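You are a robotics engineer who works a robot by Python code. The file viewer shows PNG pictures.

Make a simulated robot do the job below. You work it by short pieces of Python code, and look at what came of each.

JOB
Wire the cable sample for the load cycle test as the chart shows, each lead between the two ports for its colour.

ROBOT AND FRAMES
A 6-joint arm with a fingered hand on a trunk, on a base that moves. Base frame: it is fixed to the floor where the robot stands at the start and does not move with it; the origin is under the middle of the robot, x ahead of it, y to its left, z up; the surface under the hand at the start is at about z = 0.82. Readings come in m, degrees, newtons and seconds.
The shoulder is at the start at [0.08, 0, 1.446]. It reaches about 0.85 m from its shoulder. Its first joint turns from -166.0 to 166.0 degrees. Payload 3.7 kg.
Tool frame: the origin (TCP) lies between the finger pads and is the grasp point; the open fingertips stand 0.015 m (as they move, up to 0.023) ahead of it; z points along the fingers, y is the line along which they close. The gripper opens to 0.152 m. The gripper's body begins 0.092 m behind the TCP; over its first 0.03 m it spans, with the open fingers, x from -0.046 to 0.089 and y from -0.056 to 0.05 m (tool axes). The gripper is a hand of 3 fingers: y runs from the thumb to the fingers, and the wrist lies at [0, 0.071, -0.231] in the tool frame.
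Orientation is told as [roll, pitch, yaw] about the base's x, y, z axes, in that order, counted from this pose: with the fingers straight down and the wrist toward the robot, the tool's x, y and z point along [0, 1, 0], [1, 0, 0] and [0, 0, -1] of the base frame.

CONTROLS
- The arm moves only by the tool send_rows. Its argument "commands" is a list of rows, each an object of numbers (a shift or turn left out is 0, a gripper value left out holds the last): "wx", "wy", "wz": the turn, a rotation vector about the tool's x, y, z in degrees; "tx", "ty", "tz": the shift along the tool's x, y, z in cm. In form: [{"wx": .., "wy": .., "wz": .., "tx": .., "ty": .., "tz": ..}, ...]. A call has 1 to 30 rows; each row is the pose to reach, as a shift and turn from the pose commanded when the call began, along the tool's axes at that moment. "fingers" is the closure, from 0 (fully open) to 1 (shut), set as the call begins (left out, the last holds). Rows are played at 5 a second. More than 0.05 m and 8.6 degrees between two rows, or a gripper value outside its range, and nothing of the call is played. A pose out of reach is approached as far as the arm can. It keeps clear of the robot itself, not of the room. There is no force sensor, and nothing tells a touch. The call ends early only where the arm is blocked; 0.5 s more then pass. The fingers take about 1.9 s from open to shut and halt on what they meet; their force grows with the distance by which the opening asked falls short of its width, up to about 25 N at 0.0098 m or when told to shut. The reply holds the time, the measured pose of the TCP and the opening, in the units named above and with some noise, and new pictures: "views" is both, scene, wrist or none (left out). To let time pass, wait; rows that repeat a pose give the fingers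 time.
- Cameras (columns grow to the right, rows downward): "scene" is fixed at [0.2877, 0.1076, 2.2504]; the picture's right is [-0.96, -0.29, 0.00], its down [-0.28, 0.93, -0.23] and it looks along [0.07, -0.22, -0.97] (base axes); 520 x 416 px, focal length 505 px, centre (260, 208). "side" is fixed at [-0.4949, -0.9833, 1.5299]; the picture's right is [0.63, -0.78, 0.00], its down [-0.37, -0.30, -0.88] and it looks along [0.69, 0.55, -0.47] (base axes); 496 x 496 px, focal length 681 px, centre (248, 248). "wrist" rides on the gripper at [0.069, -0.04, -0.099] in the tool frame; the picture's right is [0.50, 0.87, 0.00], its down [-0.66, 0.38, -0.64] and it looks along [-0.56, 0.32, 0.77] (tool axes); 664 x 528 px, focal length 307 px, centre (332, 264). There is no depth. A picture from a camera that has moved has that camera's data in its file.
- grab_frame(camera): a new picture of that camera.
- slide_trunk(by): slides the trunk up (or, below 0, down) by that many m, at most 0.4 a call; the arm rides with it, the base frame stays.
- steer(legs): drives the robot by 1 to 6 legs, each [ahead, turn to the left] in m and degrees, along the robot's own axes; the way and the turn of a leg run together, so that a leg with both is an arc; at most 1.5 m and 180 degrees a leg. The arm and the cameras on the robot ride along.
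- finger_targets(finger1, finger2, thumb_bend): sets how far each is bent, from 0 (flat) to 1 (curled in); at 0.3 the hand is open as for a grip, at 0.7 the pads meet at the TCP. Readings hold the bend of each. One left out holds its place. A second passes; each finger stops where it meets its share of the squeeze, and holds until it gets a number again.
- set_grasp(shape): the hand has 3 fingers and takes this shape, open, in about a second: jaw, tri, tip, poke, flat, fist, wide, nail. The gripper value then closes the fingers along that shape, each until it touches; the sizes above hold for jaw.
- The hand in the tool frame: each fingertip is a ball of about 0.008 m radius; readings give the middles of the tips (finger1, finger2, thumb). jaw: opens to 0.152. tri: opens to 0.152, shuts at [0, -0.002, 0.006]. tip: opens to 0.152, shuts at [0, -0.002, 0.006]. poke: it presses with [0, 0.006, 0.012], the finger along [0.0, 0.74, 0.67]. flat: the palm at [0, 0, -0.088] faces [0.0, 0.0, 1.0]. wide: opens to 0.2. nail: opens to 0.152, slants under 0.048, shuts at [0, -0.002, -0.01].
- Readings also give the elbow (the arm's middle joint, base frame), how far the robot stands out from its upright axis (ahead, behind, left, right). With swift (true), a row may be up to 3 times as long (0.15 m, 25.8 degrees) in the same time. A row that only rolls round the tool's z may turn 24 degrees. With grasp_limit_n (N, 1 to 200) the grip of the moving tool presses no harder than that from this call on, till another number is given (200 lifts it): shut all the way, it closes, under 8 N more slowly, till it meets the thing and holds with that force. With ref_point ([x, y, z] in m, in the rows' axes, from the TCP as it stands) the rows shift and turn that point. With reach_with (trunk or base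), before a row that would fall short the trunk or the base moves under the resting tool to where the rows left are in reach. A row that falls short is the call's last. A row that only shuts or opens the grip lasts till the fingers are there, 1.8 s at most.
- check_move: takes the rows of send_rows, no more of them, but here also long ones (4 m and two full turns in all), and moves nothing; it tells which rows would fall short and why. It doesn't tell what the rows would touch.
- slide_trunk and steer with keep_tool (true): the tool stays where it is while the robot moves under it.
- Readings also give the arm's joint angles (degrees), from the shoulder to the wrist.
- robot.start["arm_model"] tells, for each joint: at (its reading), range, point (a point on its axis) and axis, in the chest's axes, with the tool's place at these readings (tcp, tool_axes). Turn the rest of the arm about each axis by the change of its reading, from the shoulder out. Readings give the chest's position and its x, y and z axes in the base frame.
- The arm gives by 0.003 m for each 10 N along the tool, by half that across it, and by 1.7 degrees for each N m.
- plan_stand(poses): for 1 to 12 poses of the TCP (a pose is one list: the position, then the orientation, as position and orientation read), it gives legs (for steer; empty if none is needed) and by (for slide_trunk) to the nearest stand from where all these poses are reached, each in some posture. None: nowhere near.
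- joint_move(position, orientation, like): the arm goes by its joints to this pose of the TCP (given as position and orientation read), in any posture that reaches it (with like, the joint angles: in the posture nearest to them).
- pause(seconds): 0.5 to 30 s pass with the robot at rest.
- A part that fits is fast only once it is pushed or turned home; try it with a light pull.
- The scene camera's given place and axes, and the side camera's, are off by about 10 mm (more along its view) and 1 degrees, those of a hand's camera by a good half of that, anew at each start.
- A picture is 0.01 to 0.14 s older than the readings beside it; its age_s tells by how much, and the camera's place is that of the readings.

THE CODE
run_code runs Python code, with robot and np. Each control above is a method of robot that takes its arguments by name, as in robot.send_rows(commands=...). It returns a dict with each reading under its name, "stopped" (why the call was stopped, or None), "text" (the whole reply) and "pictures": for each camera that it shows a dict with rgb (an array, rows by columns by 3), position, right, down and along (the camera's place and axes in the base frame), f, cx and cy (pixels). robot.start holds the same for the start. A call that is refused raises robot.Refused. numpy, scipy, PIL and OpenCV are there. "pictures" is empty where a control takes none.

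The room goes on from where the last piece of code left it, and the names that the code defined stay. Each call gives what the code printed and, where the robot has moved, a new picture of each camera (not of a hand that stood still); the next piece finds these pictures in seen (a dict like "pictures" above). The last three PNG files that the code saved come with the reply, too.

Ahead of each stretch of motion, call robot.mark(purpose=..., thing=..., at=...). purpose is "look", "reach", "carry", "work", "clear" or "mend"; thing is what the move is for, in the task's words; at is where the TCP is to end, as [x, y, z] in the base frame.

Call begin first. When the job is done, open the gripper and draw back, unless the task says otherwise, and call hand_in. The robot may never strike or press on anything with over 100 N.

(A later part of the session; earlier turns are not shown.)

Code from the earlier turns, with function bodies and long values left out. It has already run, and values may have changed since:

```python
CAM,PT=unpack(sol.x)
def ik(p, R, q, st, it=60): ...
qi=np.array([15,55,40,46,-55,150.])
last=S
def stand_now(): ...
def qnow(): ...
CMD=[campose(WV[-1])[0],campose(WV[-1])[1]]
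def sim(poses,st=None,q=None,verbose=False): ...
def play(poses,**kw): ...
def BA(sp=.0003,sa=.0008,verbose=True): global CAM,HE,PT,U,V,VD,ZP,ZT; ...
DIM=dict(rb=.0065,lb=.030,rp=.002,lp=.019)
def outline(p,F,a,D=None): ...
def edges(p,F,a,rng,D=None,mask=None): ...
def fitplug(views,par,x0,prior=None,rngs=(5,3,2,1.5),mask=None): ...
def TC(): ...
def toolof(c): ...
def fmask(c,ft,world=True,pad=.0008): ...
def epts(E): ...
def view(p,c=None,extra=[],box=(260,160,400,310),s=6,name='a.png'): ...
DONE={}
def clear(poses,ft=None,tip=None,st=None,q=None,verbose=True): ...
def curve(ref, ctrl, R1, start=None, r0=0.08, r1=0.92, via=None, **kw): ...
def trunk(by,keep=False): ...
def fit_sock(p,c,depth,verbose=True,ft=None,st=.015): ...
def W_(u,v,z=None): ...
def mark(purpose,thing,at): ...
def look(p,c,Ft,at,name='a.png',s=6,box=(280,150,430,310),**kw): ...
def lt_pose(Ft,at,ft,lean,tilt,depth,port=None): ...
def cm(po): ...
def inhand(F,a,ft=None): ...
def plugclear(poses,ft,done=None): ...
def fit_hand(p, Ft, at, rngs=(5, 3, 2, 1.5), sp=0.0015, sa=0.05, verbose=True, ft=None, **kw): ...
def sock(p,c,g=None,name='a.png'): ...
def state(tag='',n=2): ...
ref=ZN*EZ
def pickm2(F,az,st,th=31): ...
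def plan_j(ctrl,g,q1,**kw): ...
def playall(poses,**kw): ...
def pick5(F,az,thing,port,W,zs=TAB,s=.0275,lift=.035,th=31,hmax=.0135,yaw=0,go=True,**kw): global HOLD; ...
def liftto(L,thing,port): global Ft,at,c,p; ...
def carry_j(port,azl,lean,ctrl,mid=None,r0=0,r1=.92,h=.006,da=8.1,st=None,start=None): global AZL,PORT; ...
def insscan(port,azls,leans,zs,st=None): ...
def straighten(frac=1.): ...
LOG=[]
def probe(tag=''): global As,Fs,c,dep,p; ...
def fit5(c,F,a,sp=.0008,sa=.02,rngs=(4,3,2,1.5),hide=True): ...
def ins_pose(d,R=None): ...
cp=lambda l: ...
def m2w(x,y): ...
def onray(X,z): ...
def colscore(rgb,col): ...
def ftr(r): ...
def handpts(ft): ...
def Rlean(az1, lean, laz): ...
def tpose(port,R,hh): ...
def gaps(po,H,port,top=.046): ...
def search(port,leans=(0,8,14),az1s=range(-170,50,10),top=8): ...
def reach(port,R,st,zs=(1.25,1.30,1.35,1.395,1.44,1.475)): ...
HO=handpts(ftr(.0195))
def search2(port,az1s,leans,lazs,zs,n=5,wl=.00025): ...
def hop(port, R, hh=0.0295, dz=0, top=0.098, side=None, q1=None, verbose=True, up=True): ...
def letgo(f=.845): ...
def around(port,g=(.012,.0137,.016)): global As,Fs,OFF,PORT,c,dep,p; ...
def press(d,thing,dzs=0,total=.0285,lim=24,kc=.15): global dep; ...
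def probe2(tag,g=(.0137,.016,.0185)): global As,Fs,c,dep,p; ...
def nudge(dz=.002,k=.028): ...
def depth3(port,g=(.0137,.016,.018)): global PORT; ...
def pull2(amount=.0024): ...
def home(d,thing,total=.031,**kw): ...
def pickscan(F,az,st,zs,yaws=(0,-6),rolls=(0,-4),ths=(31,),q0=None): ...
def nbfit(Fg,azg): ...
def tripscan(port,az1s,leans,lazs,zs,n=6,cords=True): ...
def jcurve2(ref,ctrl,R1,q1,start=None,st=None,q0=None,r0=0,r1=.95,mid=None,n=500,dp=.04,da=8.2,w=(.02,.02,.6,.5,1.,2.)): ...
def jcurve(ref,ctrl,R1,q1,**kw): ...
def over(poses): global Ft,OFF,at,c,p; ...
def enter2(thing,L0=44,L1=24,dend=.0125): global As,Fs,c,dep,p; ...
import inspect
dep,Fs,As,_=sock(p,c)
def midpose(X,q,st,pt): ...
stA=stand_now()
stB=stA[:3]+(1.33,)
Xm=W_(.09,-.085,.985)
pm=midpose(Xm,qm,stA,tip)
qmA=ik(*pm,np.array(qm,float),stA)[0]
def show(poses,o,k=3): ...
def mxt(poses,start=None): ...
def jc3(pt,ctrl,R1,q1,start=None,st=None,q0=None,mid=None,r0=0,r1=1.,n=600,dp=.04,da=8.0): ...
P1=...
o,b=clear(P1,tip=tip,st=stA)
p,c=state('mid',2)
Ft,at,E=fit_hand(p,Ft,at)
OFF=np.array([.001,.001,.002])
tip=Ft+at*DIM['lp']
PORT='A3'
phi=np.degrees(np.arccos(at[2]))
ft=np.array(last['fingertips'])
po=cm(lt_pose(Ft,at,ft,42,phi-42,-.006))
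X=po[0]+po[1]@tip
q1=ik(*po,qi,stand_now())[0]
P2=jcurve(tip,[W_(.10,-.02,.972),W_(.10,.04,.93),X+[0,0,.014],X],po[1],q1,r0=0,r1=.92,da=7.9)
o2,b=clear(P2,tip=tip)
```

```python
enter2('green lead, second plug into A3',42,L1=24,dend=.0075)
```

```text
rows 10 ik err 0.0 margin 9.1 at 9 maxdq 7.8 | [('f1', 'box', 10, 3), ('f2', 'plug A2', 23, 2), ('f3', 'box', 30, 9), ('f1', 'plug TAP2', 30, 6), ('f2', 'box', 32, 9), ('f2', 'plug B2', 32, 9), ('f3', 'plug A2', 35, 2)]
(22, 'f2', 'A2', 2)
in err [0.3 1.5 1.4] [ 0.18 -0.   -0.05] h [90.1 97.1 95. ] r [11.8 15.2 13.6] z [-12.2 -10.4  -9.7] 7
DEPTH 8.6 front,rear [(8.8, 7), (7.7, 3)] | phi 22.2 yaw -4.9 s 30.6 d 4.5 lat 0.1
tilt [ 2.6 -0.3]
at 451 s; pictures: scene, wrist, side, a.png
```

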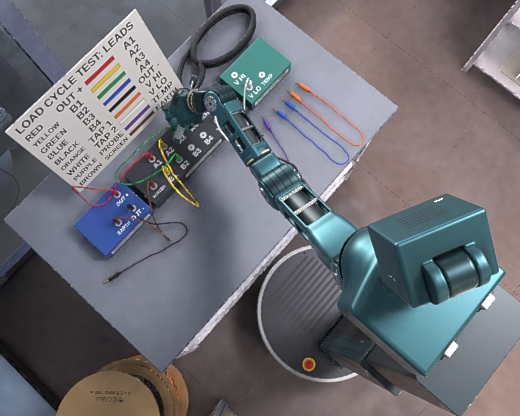

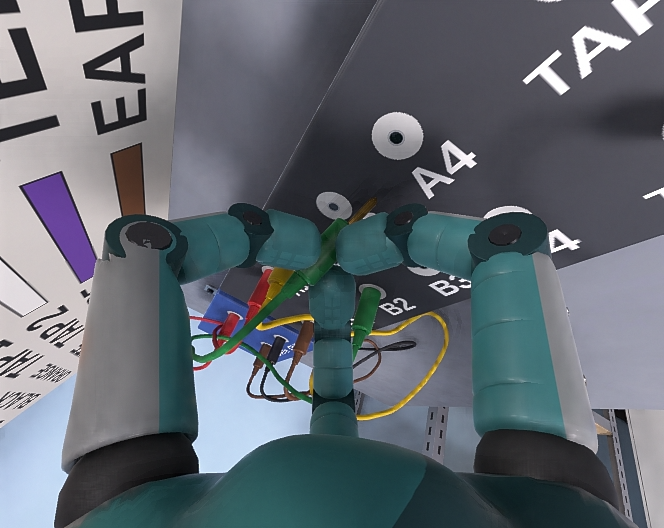

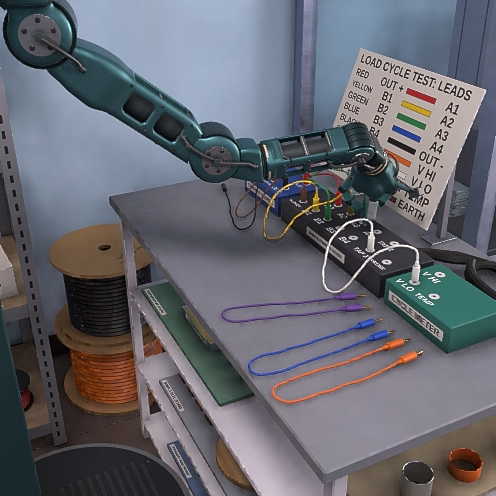

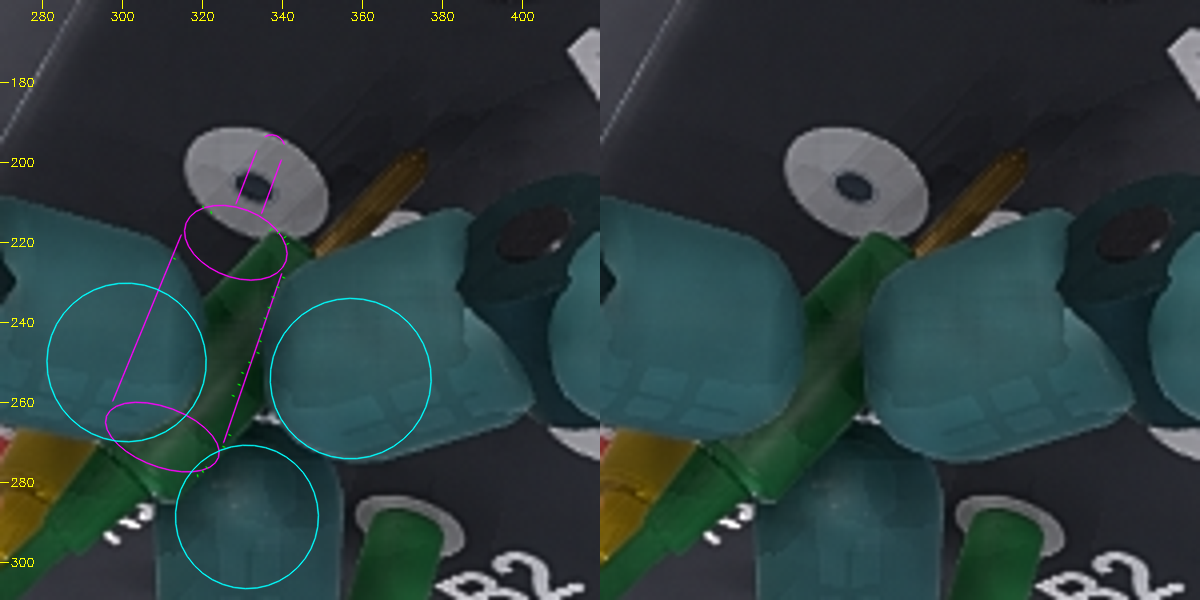

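```python
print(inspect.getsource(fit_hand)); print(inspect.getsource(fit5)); print(DIM)
Fo,ao=Ft.copy(),at.copy()
p,c=state('miss',5)
Ft,at=look(p,c,Fo-ao*.003,ao,s=6,sp=.002,sa=.06); print(inhand(Ft,at))
```

```text
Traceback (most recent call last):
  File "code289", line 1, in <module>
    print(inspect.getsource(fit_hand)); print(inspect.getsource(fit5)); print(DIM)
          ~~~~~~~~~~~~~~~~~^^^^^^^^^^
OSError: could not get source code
at 451 s; pictures: none, as the robot has not moved
```

```python
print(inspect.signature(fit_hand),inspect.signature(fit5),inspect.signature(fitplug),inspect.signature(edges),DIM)
Fo,ao=Ft.copy(),at.copy()
p,c=state('miss',5)
Ft,at=look(p,c,Fo-ao*.003,ao,s=6,sp=.002,sa=.06); print(inhand(Ft,at))
```

```text
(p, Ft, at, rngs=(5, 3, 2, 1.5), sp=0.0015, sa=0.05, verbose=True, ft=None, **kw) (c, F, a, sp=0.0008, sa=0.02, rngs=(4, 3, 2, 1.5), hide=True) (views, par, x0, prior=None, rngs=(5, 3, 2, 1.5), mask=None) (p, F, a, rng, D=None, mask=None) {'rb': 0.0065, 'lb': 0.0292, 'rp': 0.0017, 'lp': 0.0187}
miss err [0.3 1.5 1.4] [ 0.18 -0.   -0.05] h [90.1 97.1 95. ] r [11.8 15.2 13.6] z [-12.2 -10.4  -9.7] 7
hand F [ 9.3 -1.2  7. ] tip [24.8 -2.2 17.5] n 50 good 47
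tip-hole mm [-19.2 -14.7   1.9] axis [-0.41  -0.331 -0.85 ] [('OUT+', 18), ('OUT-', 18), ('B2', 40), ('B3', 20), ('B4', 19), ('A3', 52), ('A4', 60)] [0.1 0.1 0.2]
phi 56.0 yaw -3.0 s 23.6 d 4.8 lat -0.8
at 451 s; pictures: a.png
```

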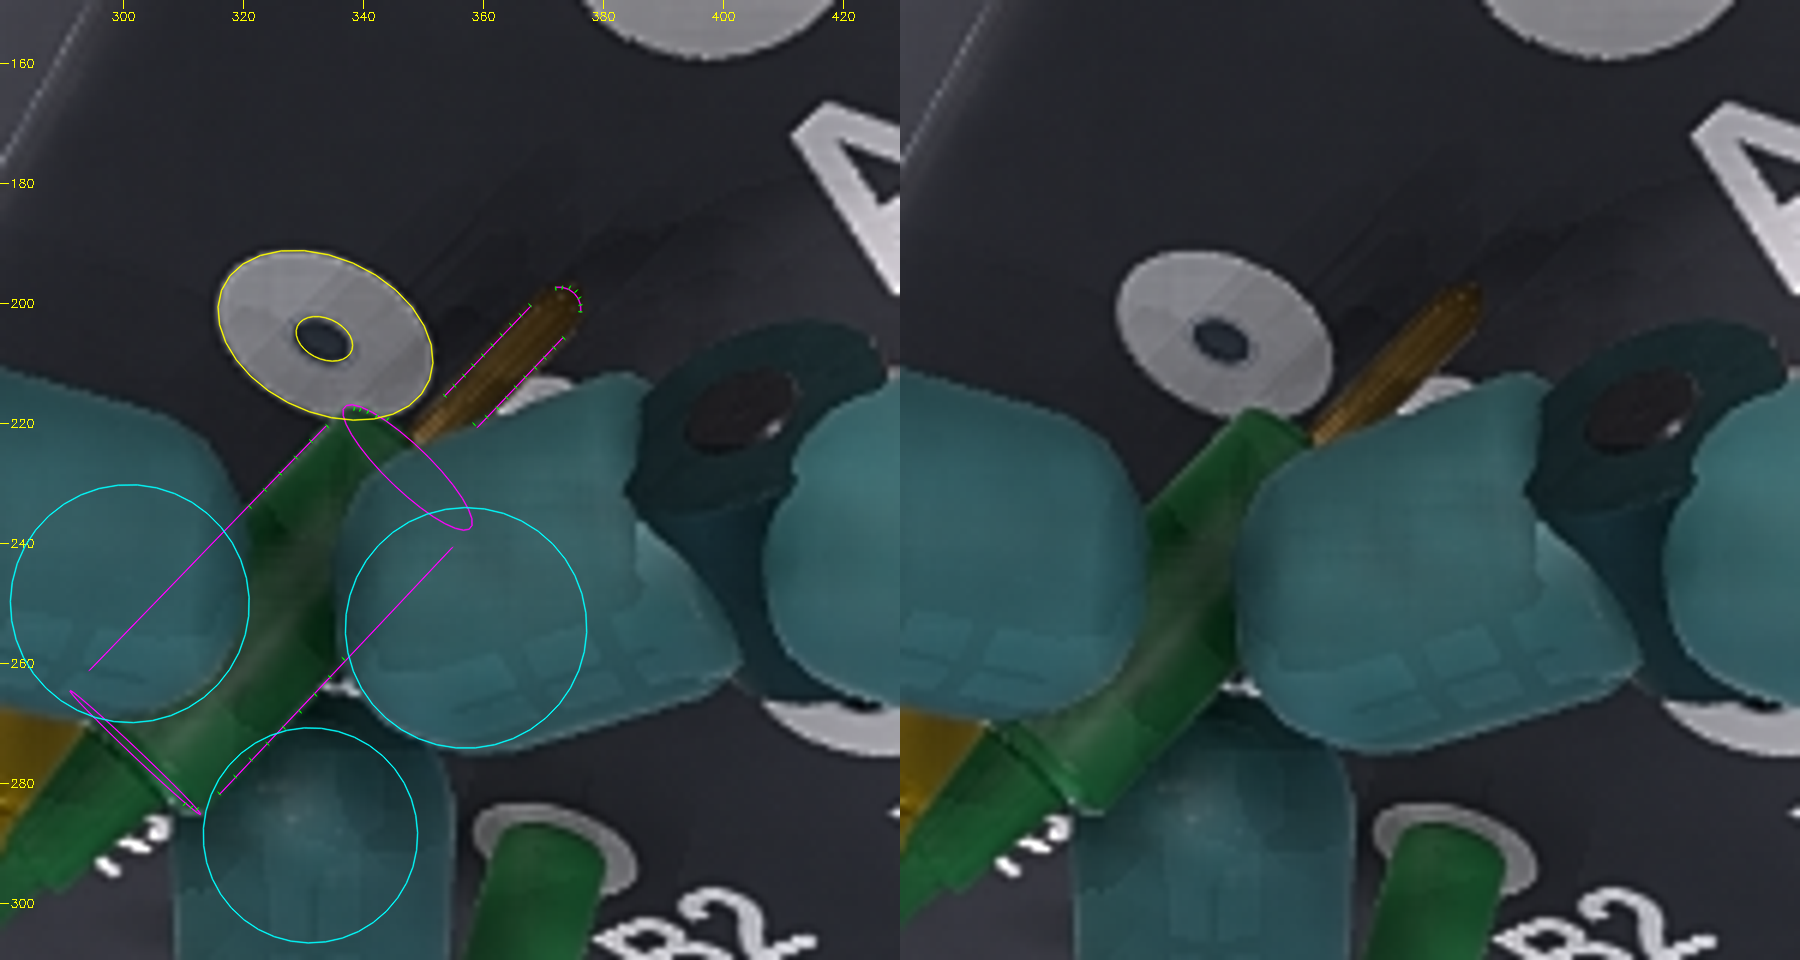

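```python
ft0=np.array([[0,0,0]]*3,float); ft0=np.array(LOG[-2]['fingertips']) if 'fingertips' in LOG[-2] else ft
L0=42; L1=24; dend=.0075; tl=np.degrees(np.arccos(ao[2]))-L0
seq=[(L0,tl,-.0045),(L0,tl,-.002),(L0,tl,.0005),(L0,tl*.9,.0027),(L0-2,tl*.55,.0047),(L0-5.5,tl*.2,.006)]
n=int(np.ceil((L0-5.5-L1-3)/5.5)); seq+=[(L,0,.0068) for L in np.linspace(L0-5.5,L1+3,n+1)[1:]]+[(L1+1.5,0,(.0068+dend)/2),(L1,0,dend)]
tipn=Ft+at*DIM['lp']; camt=np.array([.069,-.04,-.099]); ray=(tipn-camt)/np.linalg.norm(tipn-camt)
dO=toolof(c)[0]-CMD[0]-OFF; print('offset change',dO*1000)
for s_ in seq:
    P=lt_pose(Fo,ao,ft,*s_); X=P[0]+dO+P[1]@tipn-PT['A3']; print(np.round(s_,4),(X*1000).round(1),'ray',(P[1]@ray).round(2),'axis',(P[1]@at).round(2))
```

```text
offset change [-1.3435 -0.0692 -0.6262]
[42.     15.5921 -0.0045] [0.  1.1 8.3] ray [ 0.14  0.83 -0.54] axis [-0.18 -0.16 -0.97]
[42.     15.5921 -0.002 ] [0.  1.1 5.8] ray [ 0.14  0.83 -0.54] axis [-0.18 -0.16 -0.97]
[42.     15.5921  0.0005] [0.  1.1 3.3] ray [ 0.14  0.83 -0.54] axis [-0.18 -0.16 -0.97]
[42.     14.0329  0.0027] [-0.9  0.3  1.3] ray [ 0.14  0.83 -0.54] axis [-0.18 -0.16 -0.97]
[40.      8.5756  0.0047] [-5.2 -3.7  0.3] ray [ 0.13  0.82 -0.56] axis [-0.21 -0.18 -0.96]
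[36.5     3.1184  0.006 ] [-10.3  -8.3  -0.1] ray [ 0.11  0.79 -0.6 ] axis [-0.25 -0.22 -0.94]
[31.75    0.      0.0068] [-14.9 -12.    0.2] ray [ 0.08  0.76 -0.65] axis [-0.31 -0.27 -0.91]
[27.      0.      0.0068] [-17.5 -13.8   1.6] ray [ 0.04  0.72 -0.69] axis [-0.37 -0.31 -0.88]
[25.5     0.      0.0072] [-18.3 -14.3   1.8] ray [ 0.03  0.71 -0.7 ] axis [-0.39 -0.32 -0.86]
[24.      0.      0.0075] [-19.2 -14.8   2. ] ray [ 0.02  0.7  -0.72] axis [-0.41 -0.33 -0.85]
at 451 s; pictures: none, as the robot has not moved
```

```python
OFF=np.array([.001,.0015,.0018]); tip=Ft+at*DIM['lp']; phi=np.degrees(np.arccos(at[2])); ft=np.array(last['fingertips'])
po=cm(lt_pose(Ft,at,ft,42,phi-42,-.002)); X=po[0]+po[1]@tip; x0=CMD[0]+CMD[1]@tip
P2=curve(tip,[x0*.6+X*.4+[0,0,.005],X+[0,0,.003],X],po[1],r0=.05,r1=.8,dp=.012,da=6)
o2,b=clear(P2,tip=tip); print(mxt(P2),plugclear(P2,ft))
mark('mend','green lead, second plug back over A3',P2[-1][0]); over(P2)
```

```text
rows 5 ik err 0.0 margin 10.6 at 0 maxdq 9.2 | [('tip', 'box', -2, 4), ('f1', 'box', 9, 4), ('f2', 'plug A2', 25, 4), ('f3', 'box', 30, 0), ('f1', 'plug TAP2', 31, 0), ('f2', 'box', 32, 0), ('f2', 'plug B2', 32, 4)]
(np.float64(5.1), np.float64(0.005)) (25, 'f2', 'A2', 4)
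over err [0.3 1.3 1.4] [-0.06  0.26 -0.36] h [ 88.2 100.1  98.5] r [11.8 14.  13.6] z [-12.2  -9.8  -9.7] 7
hand F [ 9.7 -1.4  6.6] tip [25.4 -2.4 16.7] n 50 good 37
tip-hole mm [-1.4 -1.   1.8] axis [-0.194 -0.182 -0.964] [('B1', 20), ('B2', 39), ('B3', 14), ('B4', 40), ('A2', 14), ('A3', 48), ('A4', 60)] [0.1 0.1 0.1]
phi 57.2 yaw -3.3 s 23.4 d 4.4 lat -0.1
at 453 s; pictures: scene, wrist, side, a.png
```

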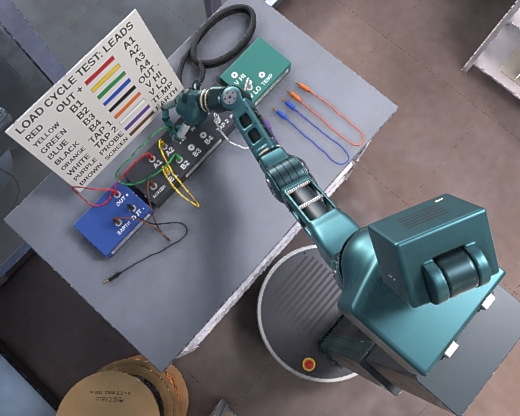

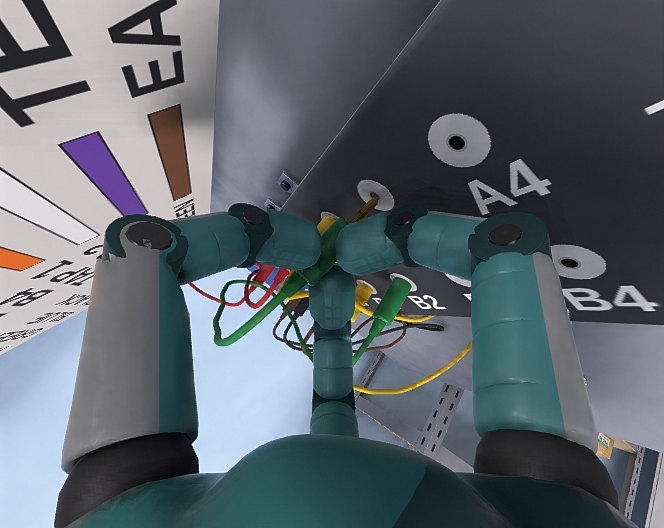

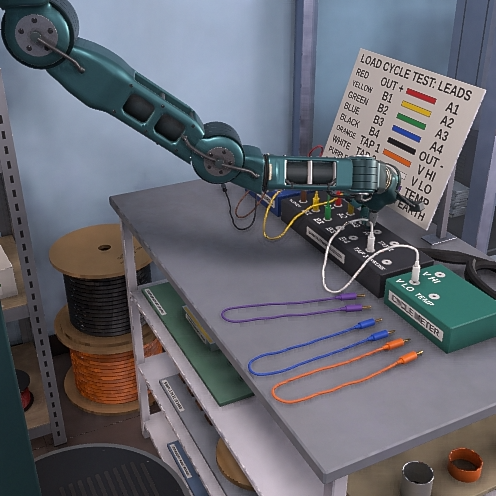

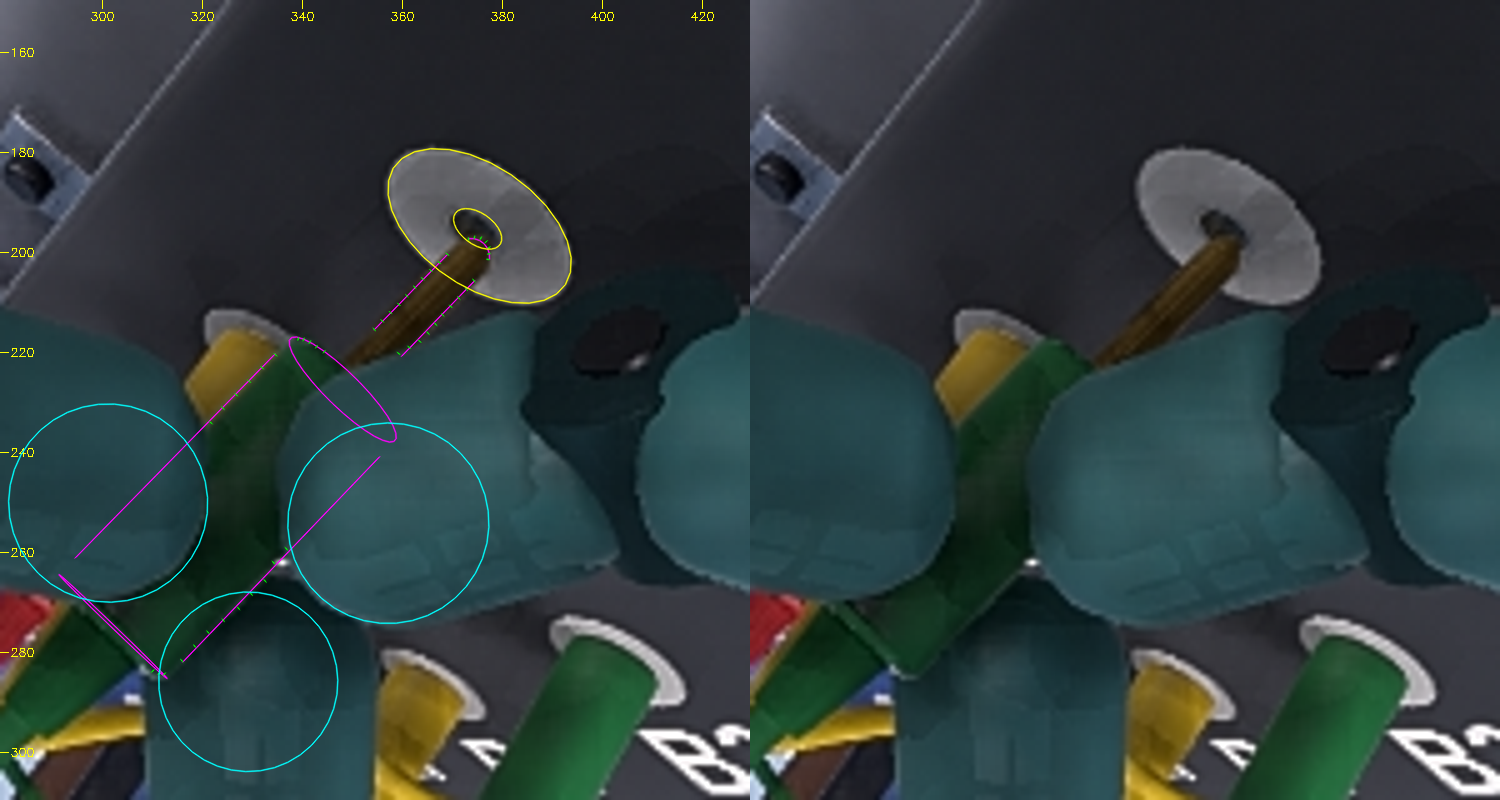

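```python
def feed(thing,depth=.0035,bias=0.0002):
    global p,c,Ft,at,OFF
    t_,R_=toolof(c); T_=t_+R_@(Ft+at*DIM['lp']); a=R_@at; e=PT[PORT]-T_; ah=a*[1,1,0]/-a[2]; h0=-e[2]
    pts=[e*[1,1,0]-ah*(bias+.001)+[0,0,-max(0,h0-.0022)], e+[0,0,-.0005]-ah*bias, e+[0,0,-depth]+ah*(depth-.0015)]
    mark('work',thing,CMD[0]+pts[-1]); play([(CMD[0]+d_,CMD[1]) for d_ in pts])
    p,c=state('fed',3); OFF=toolof(c)[0]-CMD[0]; Ft,at=look(p,c,Ft,at,sp=.0008,sa=.025,s=6); print(inhand(Ft,at))
feed('green lead, second plug into A3')
```

```text
fed err [0.9 2.1 1.9] [-0.07  0.26 -0.39] h [83.4 95.3 93.6] r [11.8 14.  13.6] z [-12.2  -9.8  -9.7] 7
hand F [8.5 0.2 8.7] tip [23.4  0.2 20. ] n 50 good 34
tip-hole mm [ 1.2  4.8 -4. ] axis [-0.177 -0.089 -0.98 ] [('B1', 19), ('B2', 37), ('B3', 24), ('B4', 41), ('A2', 13), ('A3', 36), ('A4', 60)] [0.1 0.1 0.1]
phi 52.8 yaw 0.0 s 24.0 d 4.9 lat 0.1
at 454 s; pictures: scene, wrist, side, a.png
```

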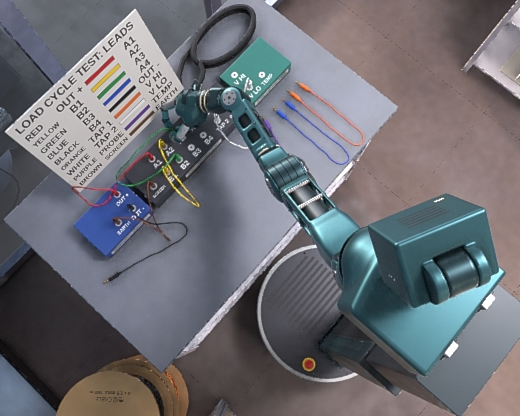

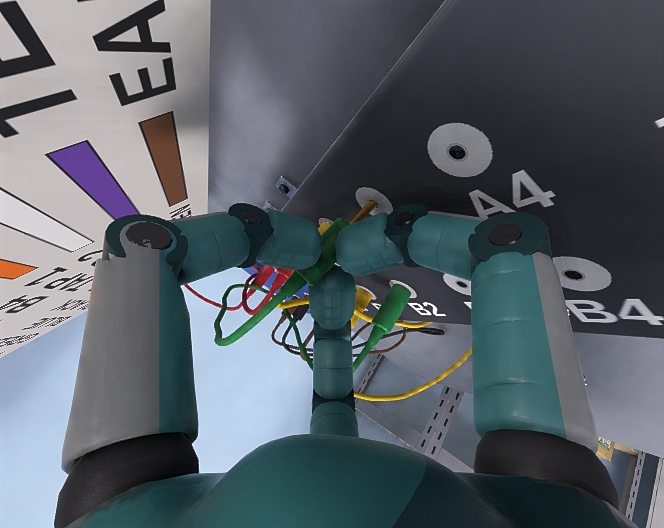

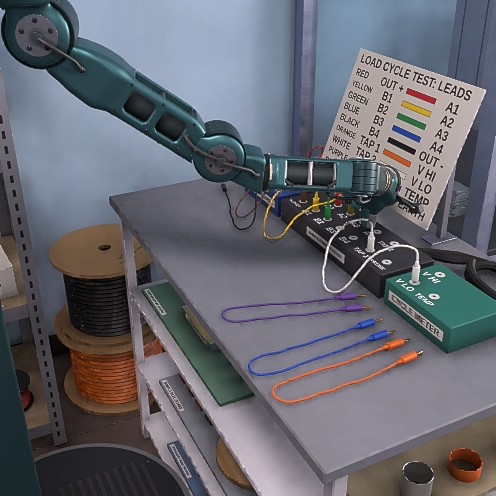

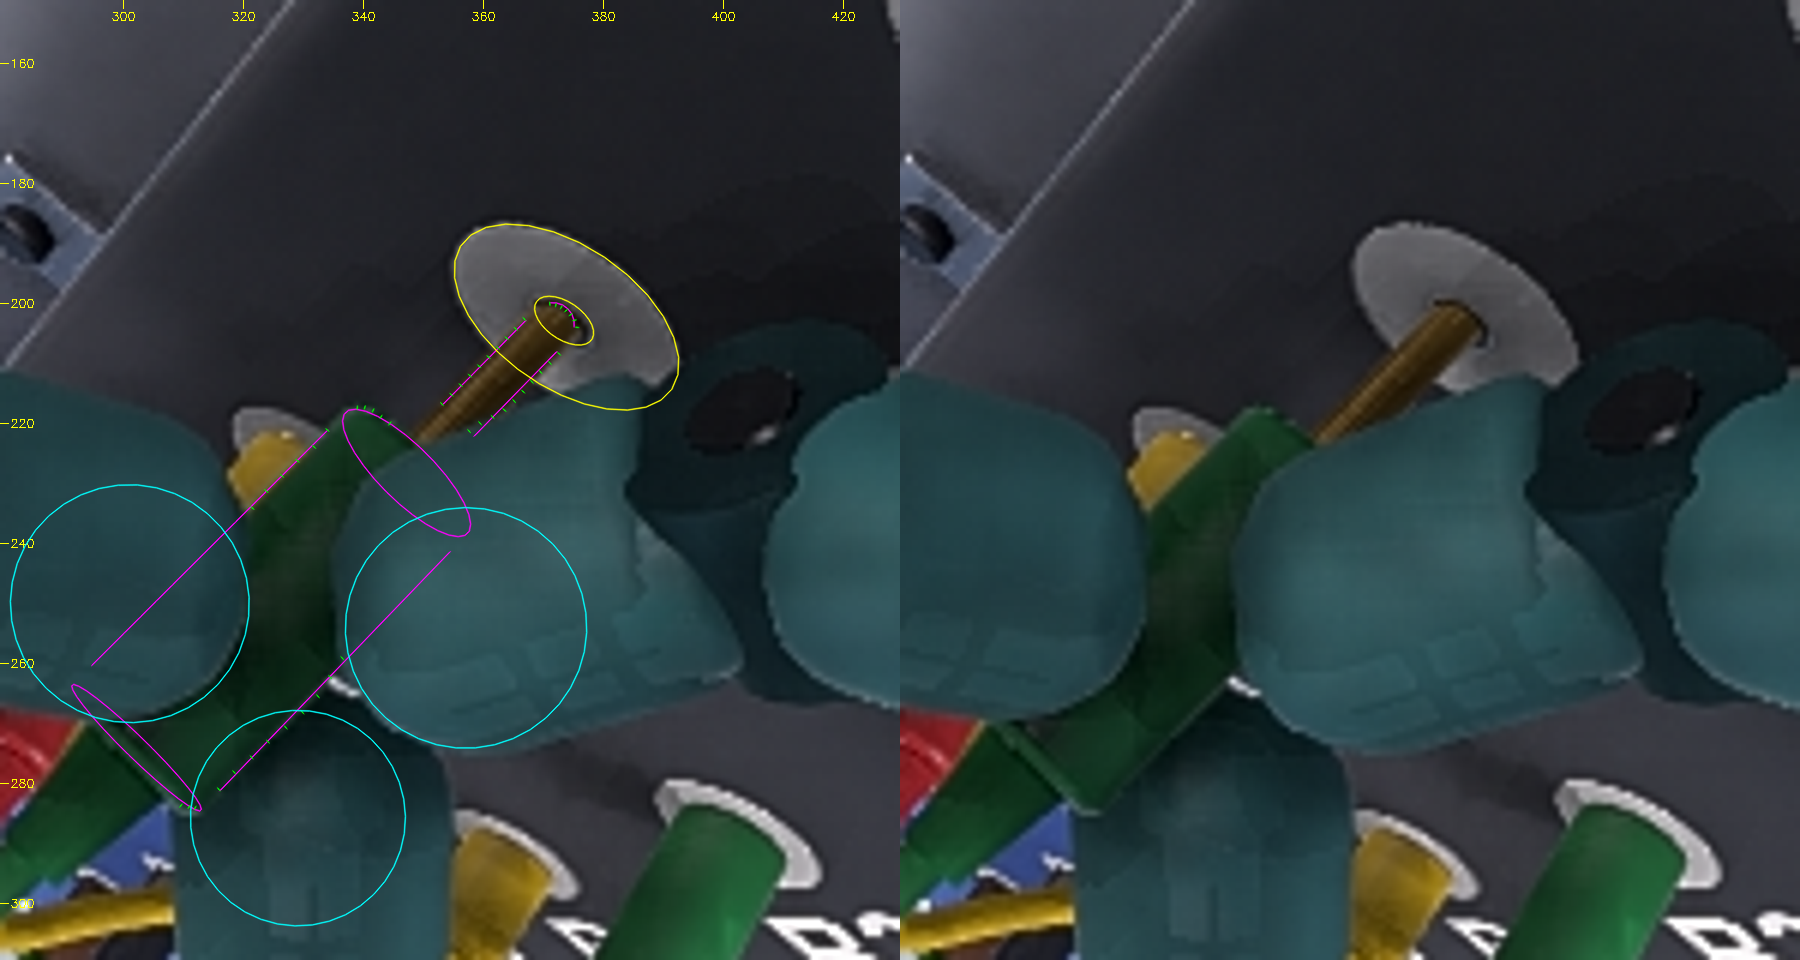

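```python
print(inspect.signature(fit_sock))
t_,R_=toolof(c)
def par_(x): 
    a=np.array([x[1],x[2],-1.]); a/=np.linalg.norm(a); return PT[PORT]+np.r_[x[3],x[4],0]+a*(x[0]-DIM['lp']),a
def fit_in(x0):
    fm=fmask(c,last['fingertips'],pad=.0003); x0=np.array(x0,float)
    x,s,E=fitplug([c],par_,x0,prior=lambda x:(x-x0)/[.002,.06,.06,.0002,.0002],mask=lambda P,uv: P[2]<ZP+.0008 or fm(P,uv),rngs=(4,3,2,1.5))
    F_,a_=par_(x); print('depth %.1f'%(x[0]*1000),'axis',a_.round(3),'off',(x[3:]*1000).round(1),len(E[0])); return R_.T@(F_-t_),R_.T@a_,x[0],E
Ft,at,dep,E=fit_in([.003,-.2,-.19,0,0]); print(inhand(Ft,at))
view(p,extra=outline(TC(),Ft,at)+epts(E),box=(280,150,430,310),s=6,name='a.png');
```

```text
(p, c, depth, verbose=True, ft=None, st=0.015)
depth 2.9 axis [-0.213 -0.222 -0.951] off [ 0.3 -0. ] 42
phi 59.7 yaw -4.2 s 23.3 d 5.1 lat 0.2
at 454 s; pictures: a.png
```

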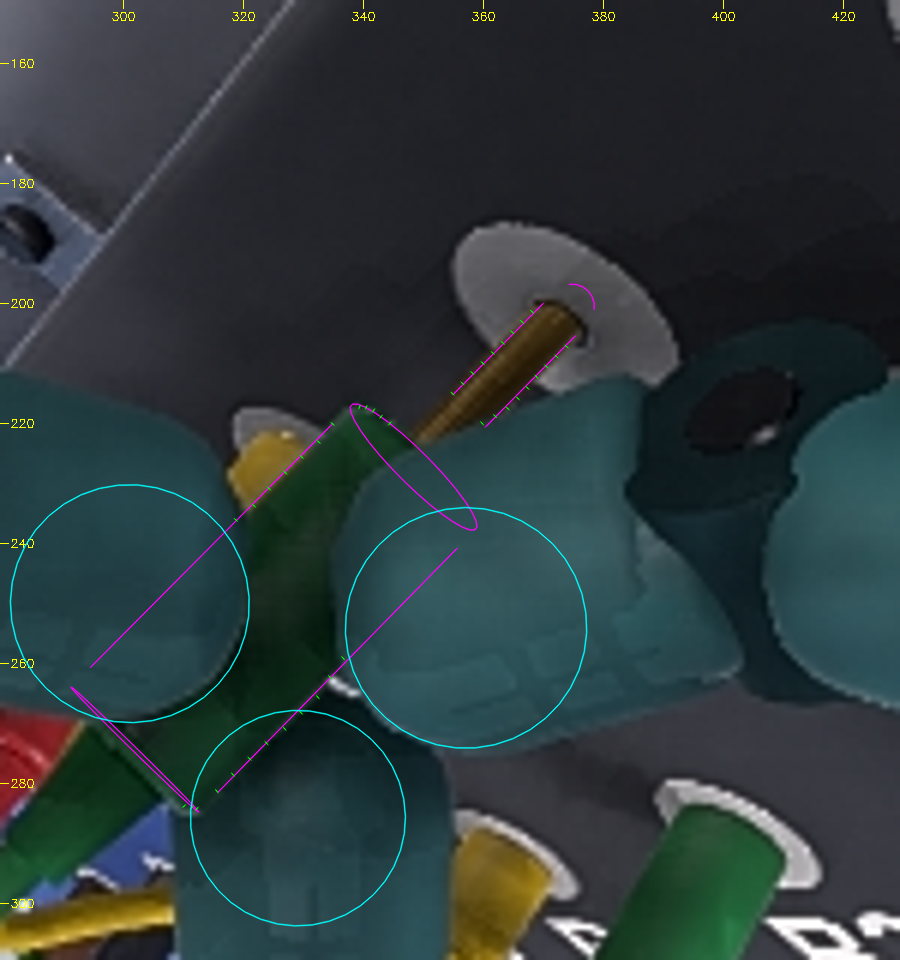

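```python
def upright(thing,L0=42,L1=24,dend=.0075):
    global p,c,dep,Fs,As
    ft0=np.array(last['fingertips']); tl=np.degrees(np.arccos(at[2]))-L0
    seq=[(L0,tl*.8,.004),(L0-2,tl*.5,.005),(L0-5.5,tl*.2,.0062)]
    n=int(np.ceil((L0-5.5-L1)/5.5)); seq+=[(L,0,d_) for L,d_ in zip(np.linspace(L0-5.5,L1,n+1)[1:],np.linspace(.0068,dend,n))]
    poses=[cm(lt_pose(Ft,at,ft0,*s_)) for s_ in seq]; real=[(P[0]+OFF,P[1]) for P in poses]; o,b=clear(real); print(plugclear(real,ft0),mxt(poses))
    assert o[:,7].min()>1.5 and o[:,6].max()<.1
    mark('work',thing,poses[-1][0])
    r=play(poses); p,c=state('in',2); dep,Fs,As,_=sock(p,c); print('tilt',np.degrees(As[:2]).round(1))
upright('green lead, second plug into A3')
```

```text
rows 6 ik err 0.0 margin 3.5 at 5 maxdq 7.4 | [('f1', 'box', 5, 0), ('f2', 'plug A2', 21, 0), ('f3', 'box', 25, 5), ('f2', 'box', 27, 5), ('f1', 'plug TAP2', 29, 2), ('f2', 'plug B2', 32, 0), ('f3', 'chart', 34, 0)]
(22, 'f2', 'A2', 0) (np.float64(4.43), np.float64(0.005))
in err [1.  1.7 2.4] [ 0.12 -0.02 -0.25] h [86.7 94.  90.6] r [11.8 15.1 15.1] z [-12.2 -10.4  -8.9] 8
DEPTH 6.3 front,rear [(6.2, 10), (6.8, 6)] | phi 23.5 yaw -5.7 s 24.4 d 4.2 lat 1.3
tilt [ 0.9 -0.4]
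at 456 s; pictures: scene, wrist, side, a.png
```

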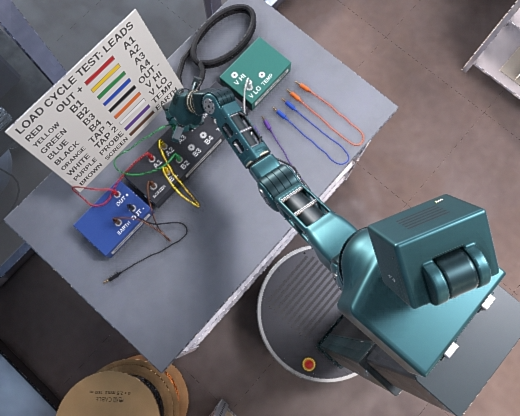

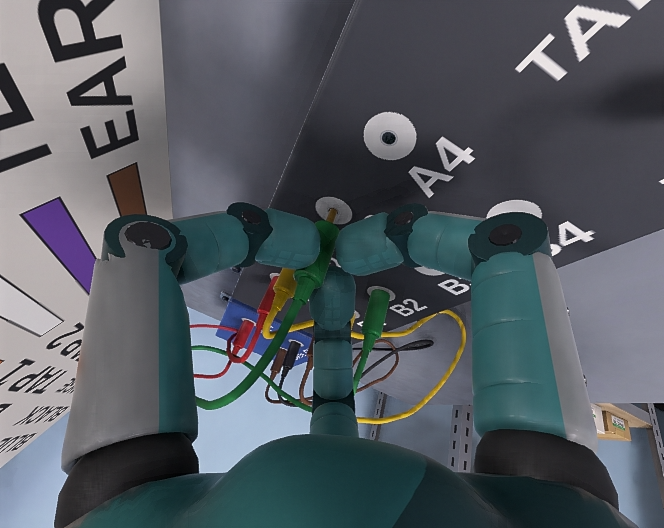

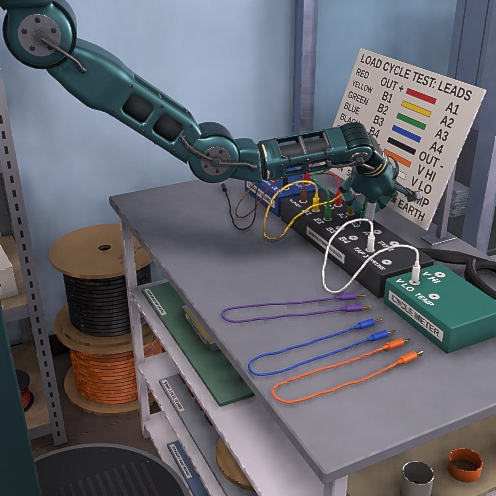

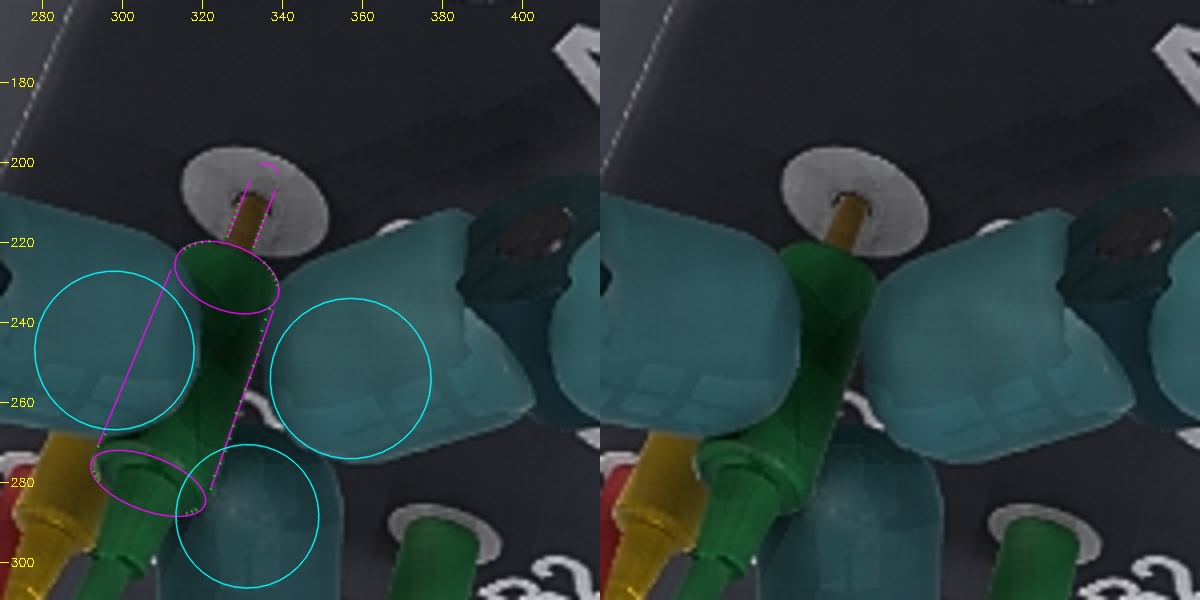

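```python
def totripod(port,R,thing,hh=None,go=True,f=.85):
    hh=(.0187-dep+.0255) if hh is None else hh; po=cm(tpose(port,R,hh))
    poses=[(CMD[0].copy(),CMD[1].copy())]+curve(ref,[po[0]+R@ref],R,r0=0,r1=1,dp=.02,da=7.9); o=sim(poses); top=.0187-dep
    G=[];own=[]
    for P in poses:
        Pr=(P[0]+OFF,P[1]); G.append(gaps(Pr,HO,port)); X=HO[0]@Pr[1].T+Pr[0]; w=X-PT[port]; h_=np.hypot(w[:,0],w[:,1])
        own.append((np.minimum(np.hypot(np.maximum(h_-.0065,0),np.maximum(w[:,2]-.035-top,0)),np.hypot(np.maximum(h_-.0035,0),np.maximum(w[:,2]-.049-top,0)))-HO[1]).min())
    print('margin',o[:,7].min().round(1),'j3',o[:,2].min().round(),'plugs',[(round(g[0]*1000),g[1]) for g in G],'chart',round(min(g[4] for g in G)*1000),'own',(np.array(own)*1000).round(1))
    assert o[:,7].min()>1.5 and o[:,6].max()<.1 and min(g[0] for g in G)>.001 and min(g[4] for g in G)>.012
    if not go: return
    mark('reach',thing,poses[-1][0]); play(poses,fingers=f,grasp_limit_n=200)
    return around(port,g=(.004,.0055,.007,.009))
d=totripod('A3',Rlean(-129,3,-122),'green lead, plug in A3')
```

```text
margin 4.1 j3 45.0 plugs [(25, 'TAP2'), (24, 'A2'), (23, 'A2'), (21, 'B2'), (18, 'B2'), (17, 'B2')] chart 23 own [2.3 2.7 2.5 3.2 4.7 5.5]
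around err [0.8 1.5 1.9] [-0.05 -0.18 -0.17] h [92.4 93.6 92.6] r [18.5 19.1 19.8] z [-10.5 -10.1  -9.2] 8
depth 5.4 tilt [-2.4 -4.7] n 58 shift [2. 4.] s 23.7 [('OUT-', 18), ('SCREEN', 28), ('B3', 60), ('TAP2', 45), ('A1', 32), ('A3', 47), ('A4', 60), ('TAP1', 38)]
at 458 s; pictures: scene, wrist, side, a.png
```

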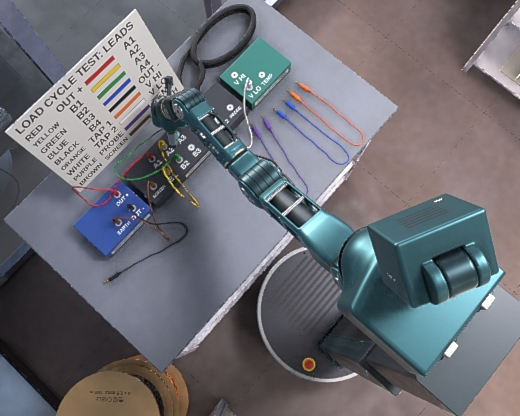

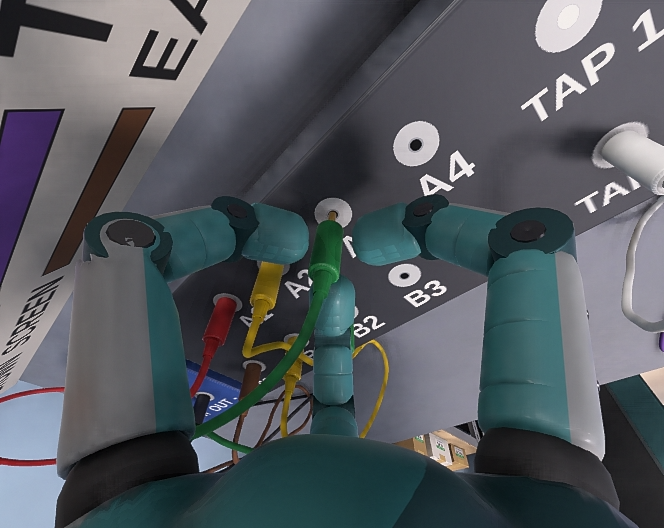

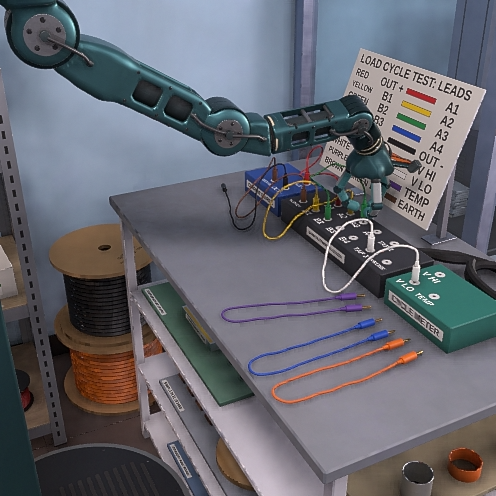

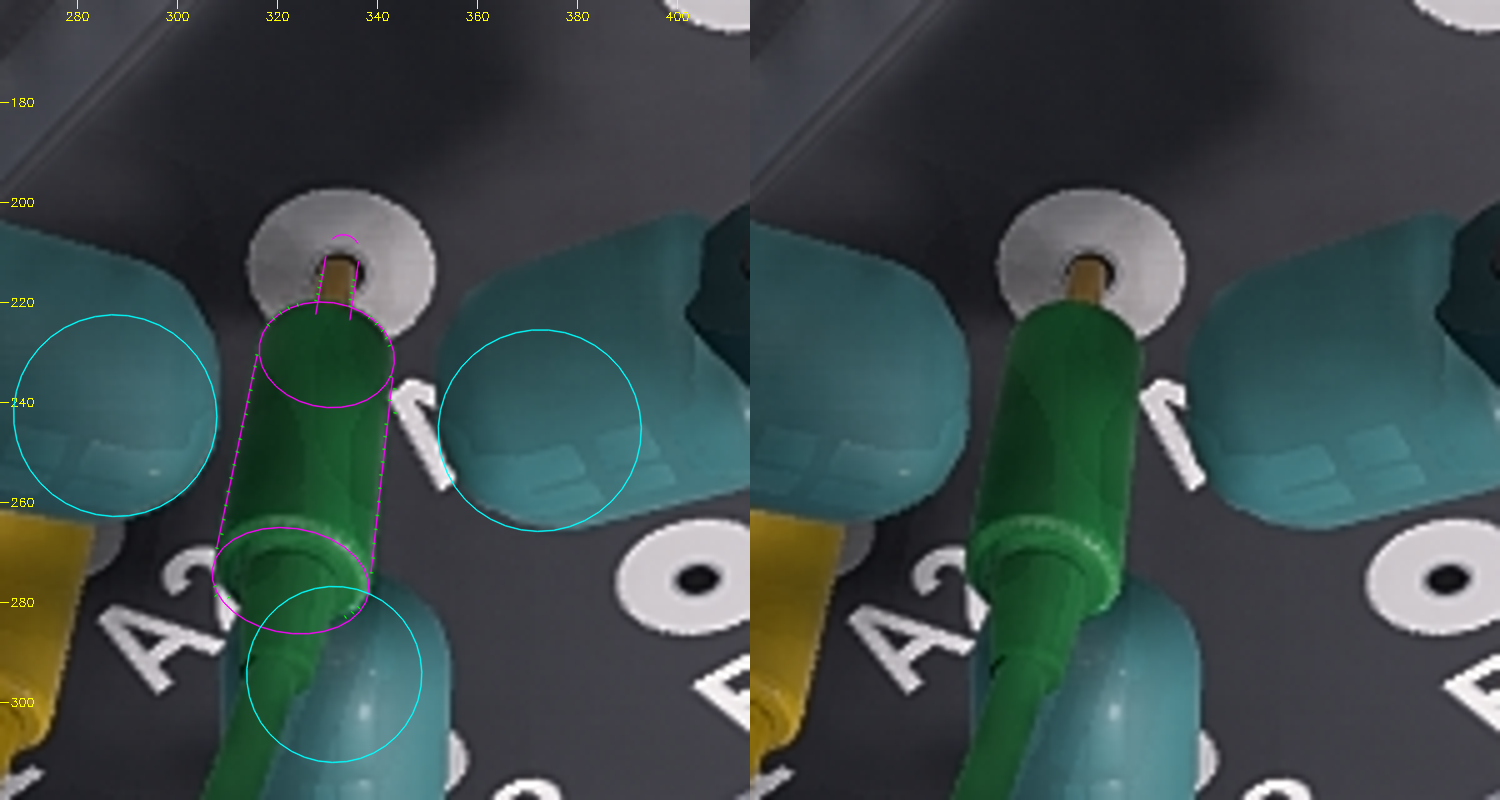

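```python
ok=home(d*.3,'green lead, plug in A3',total=.031); print(ok)
if ok: DONE['A3']='green'
```

```text
press hand z 888.5 lag [ 0.7 -2.1 10.8] depth 17.8 tilt [-1.8  0.5] s [21.7 22.5 23.8] dist [12.7 12.3 11.1] 17
hand sank 14.8
pull hand z 889.1 lag [-0.  -0.5 -2.6] depth 17.9 tilt [-1.5  0.5] s [21.7 22.4 24.3] dist [13.1 11.8 11.2] 18
hand rose 0.7
free hand z 889.4 lag [-0.   0.4  0.2] depth 18.1 tilt [-0.9 -0. ] s [22.4 22.9 24.1] dist [15.8 17.6 17.4] 34
('A3', 18.1, [(17.8, 8), (18.2, 6)])
True
at 463 s; pictures: scene, wrist, side, a.png
```

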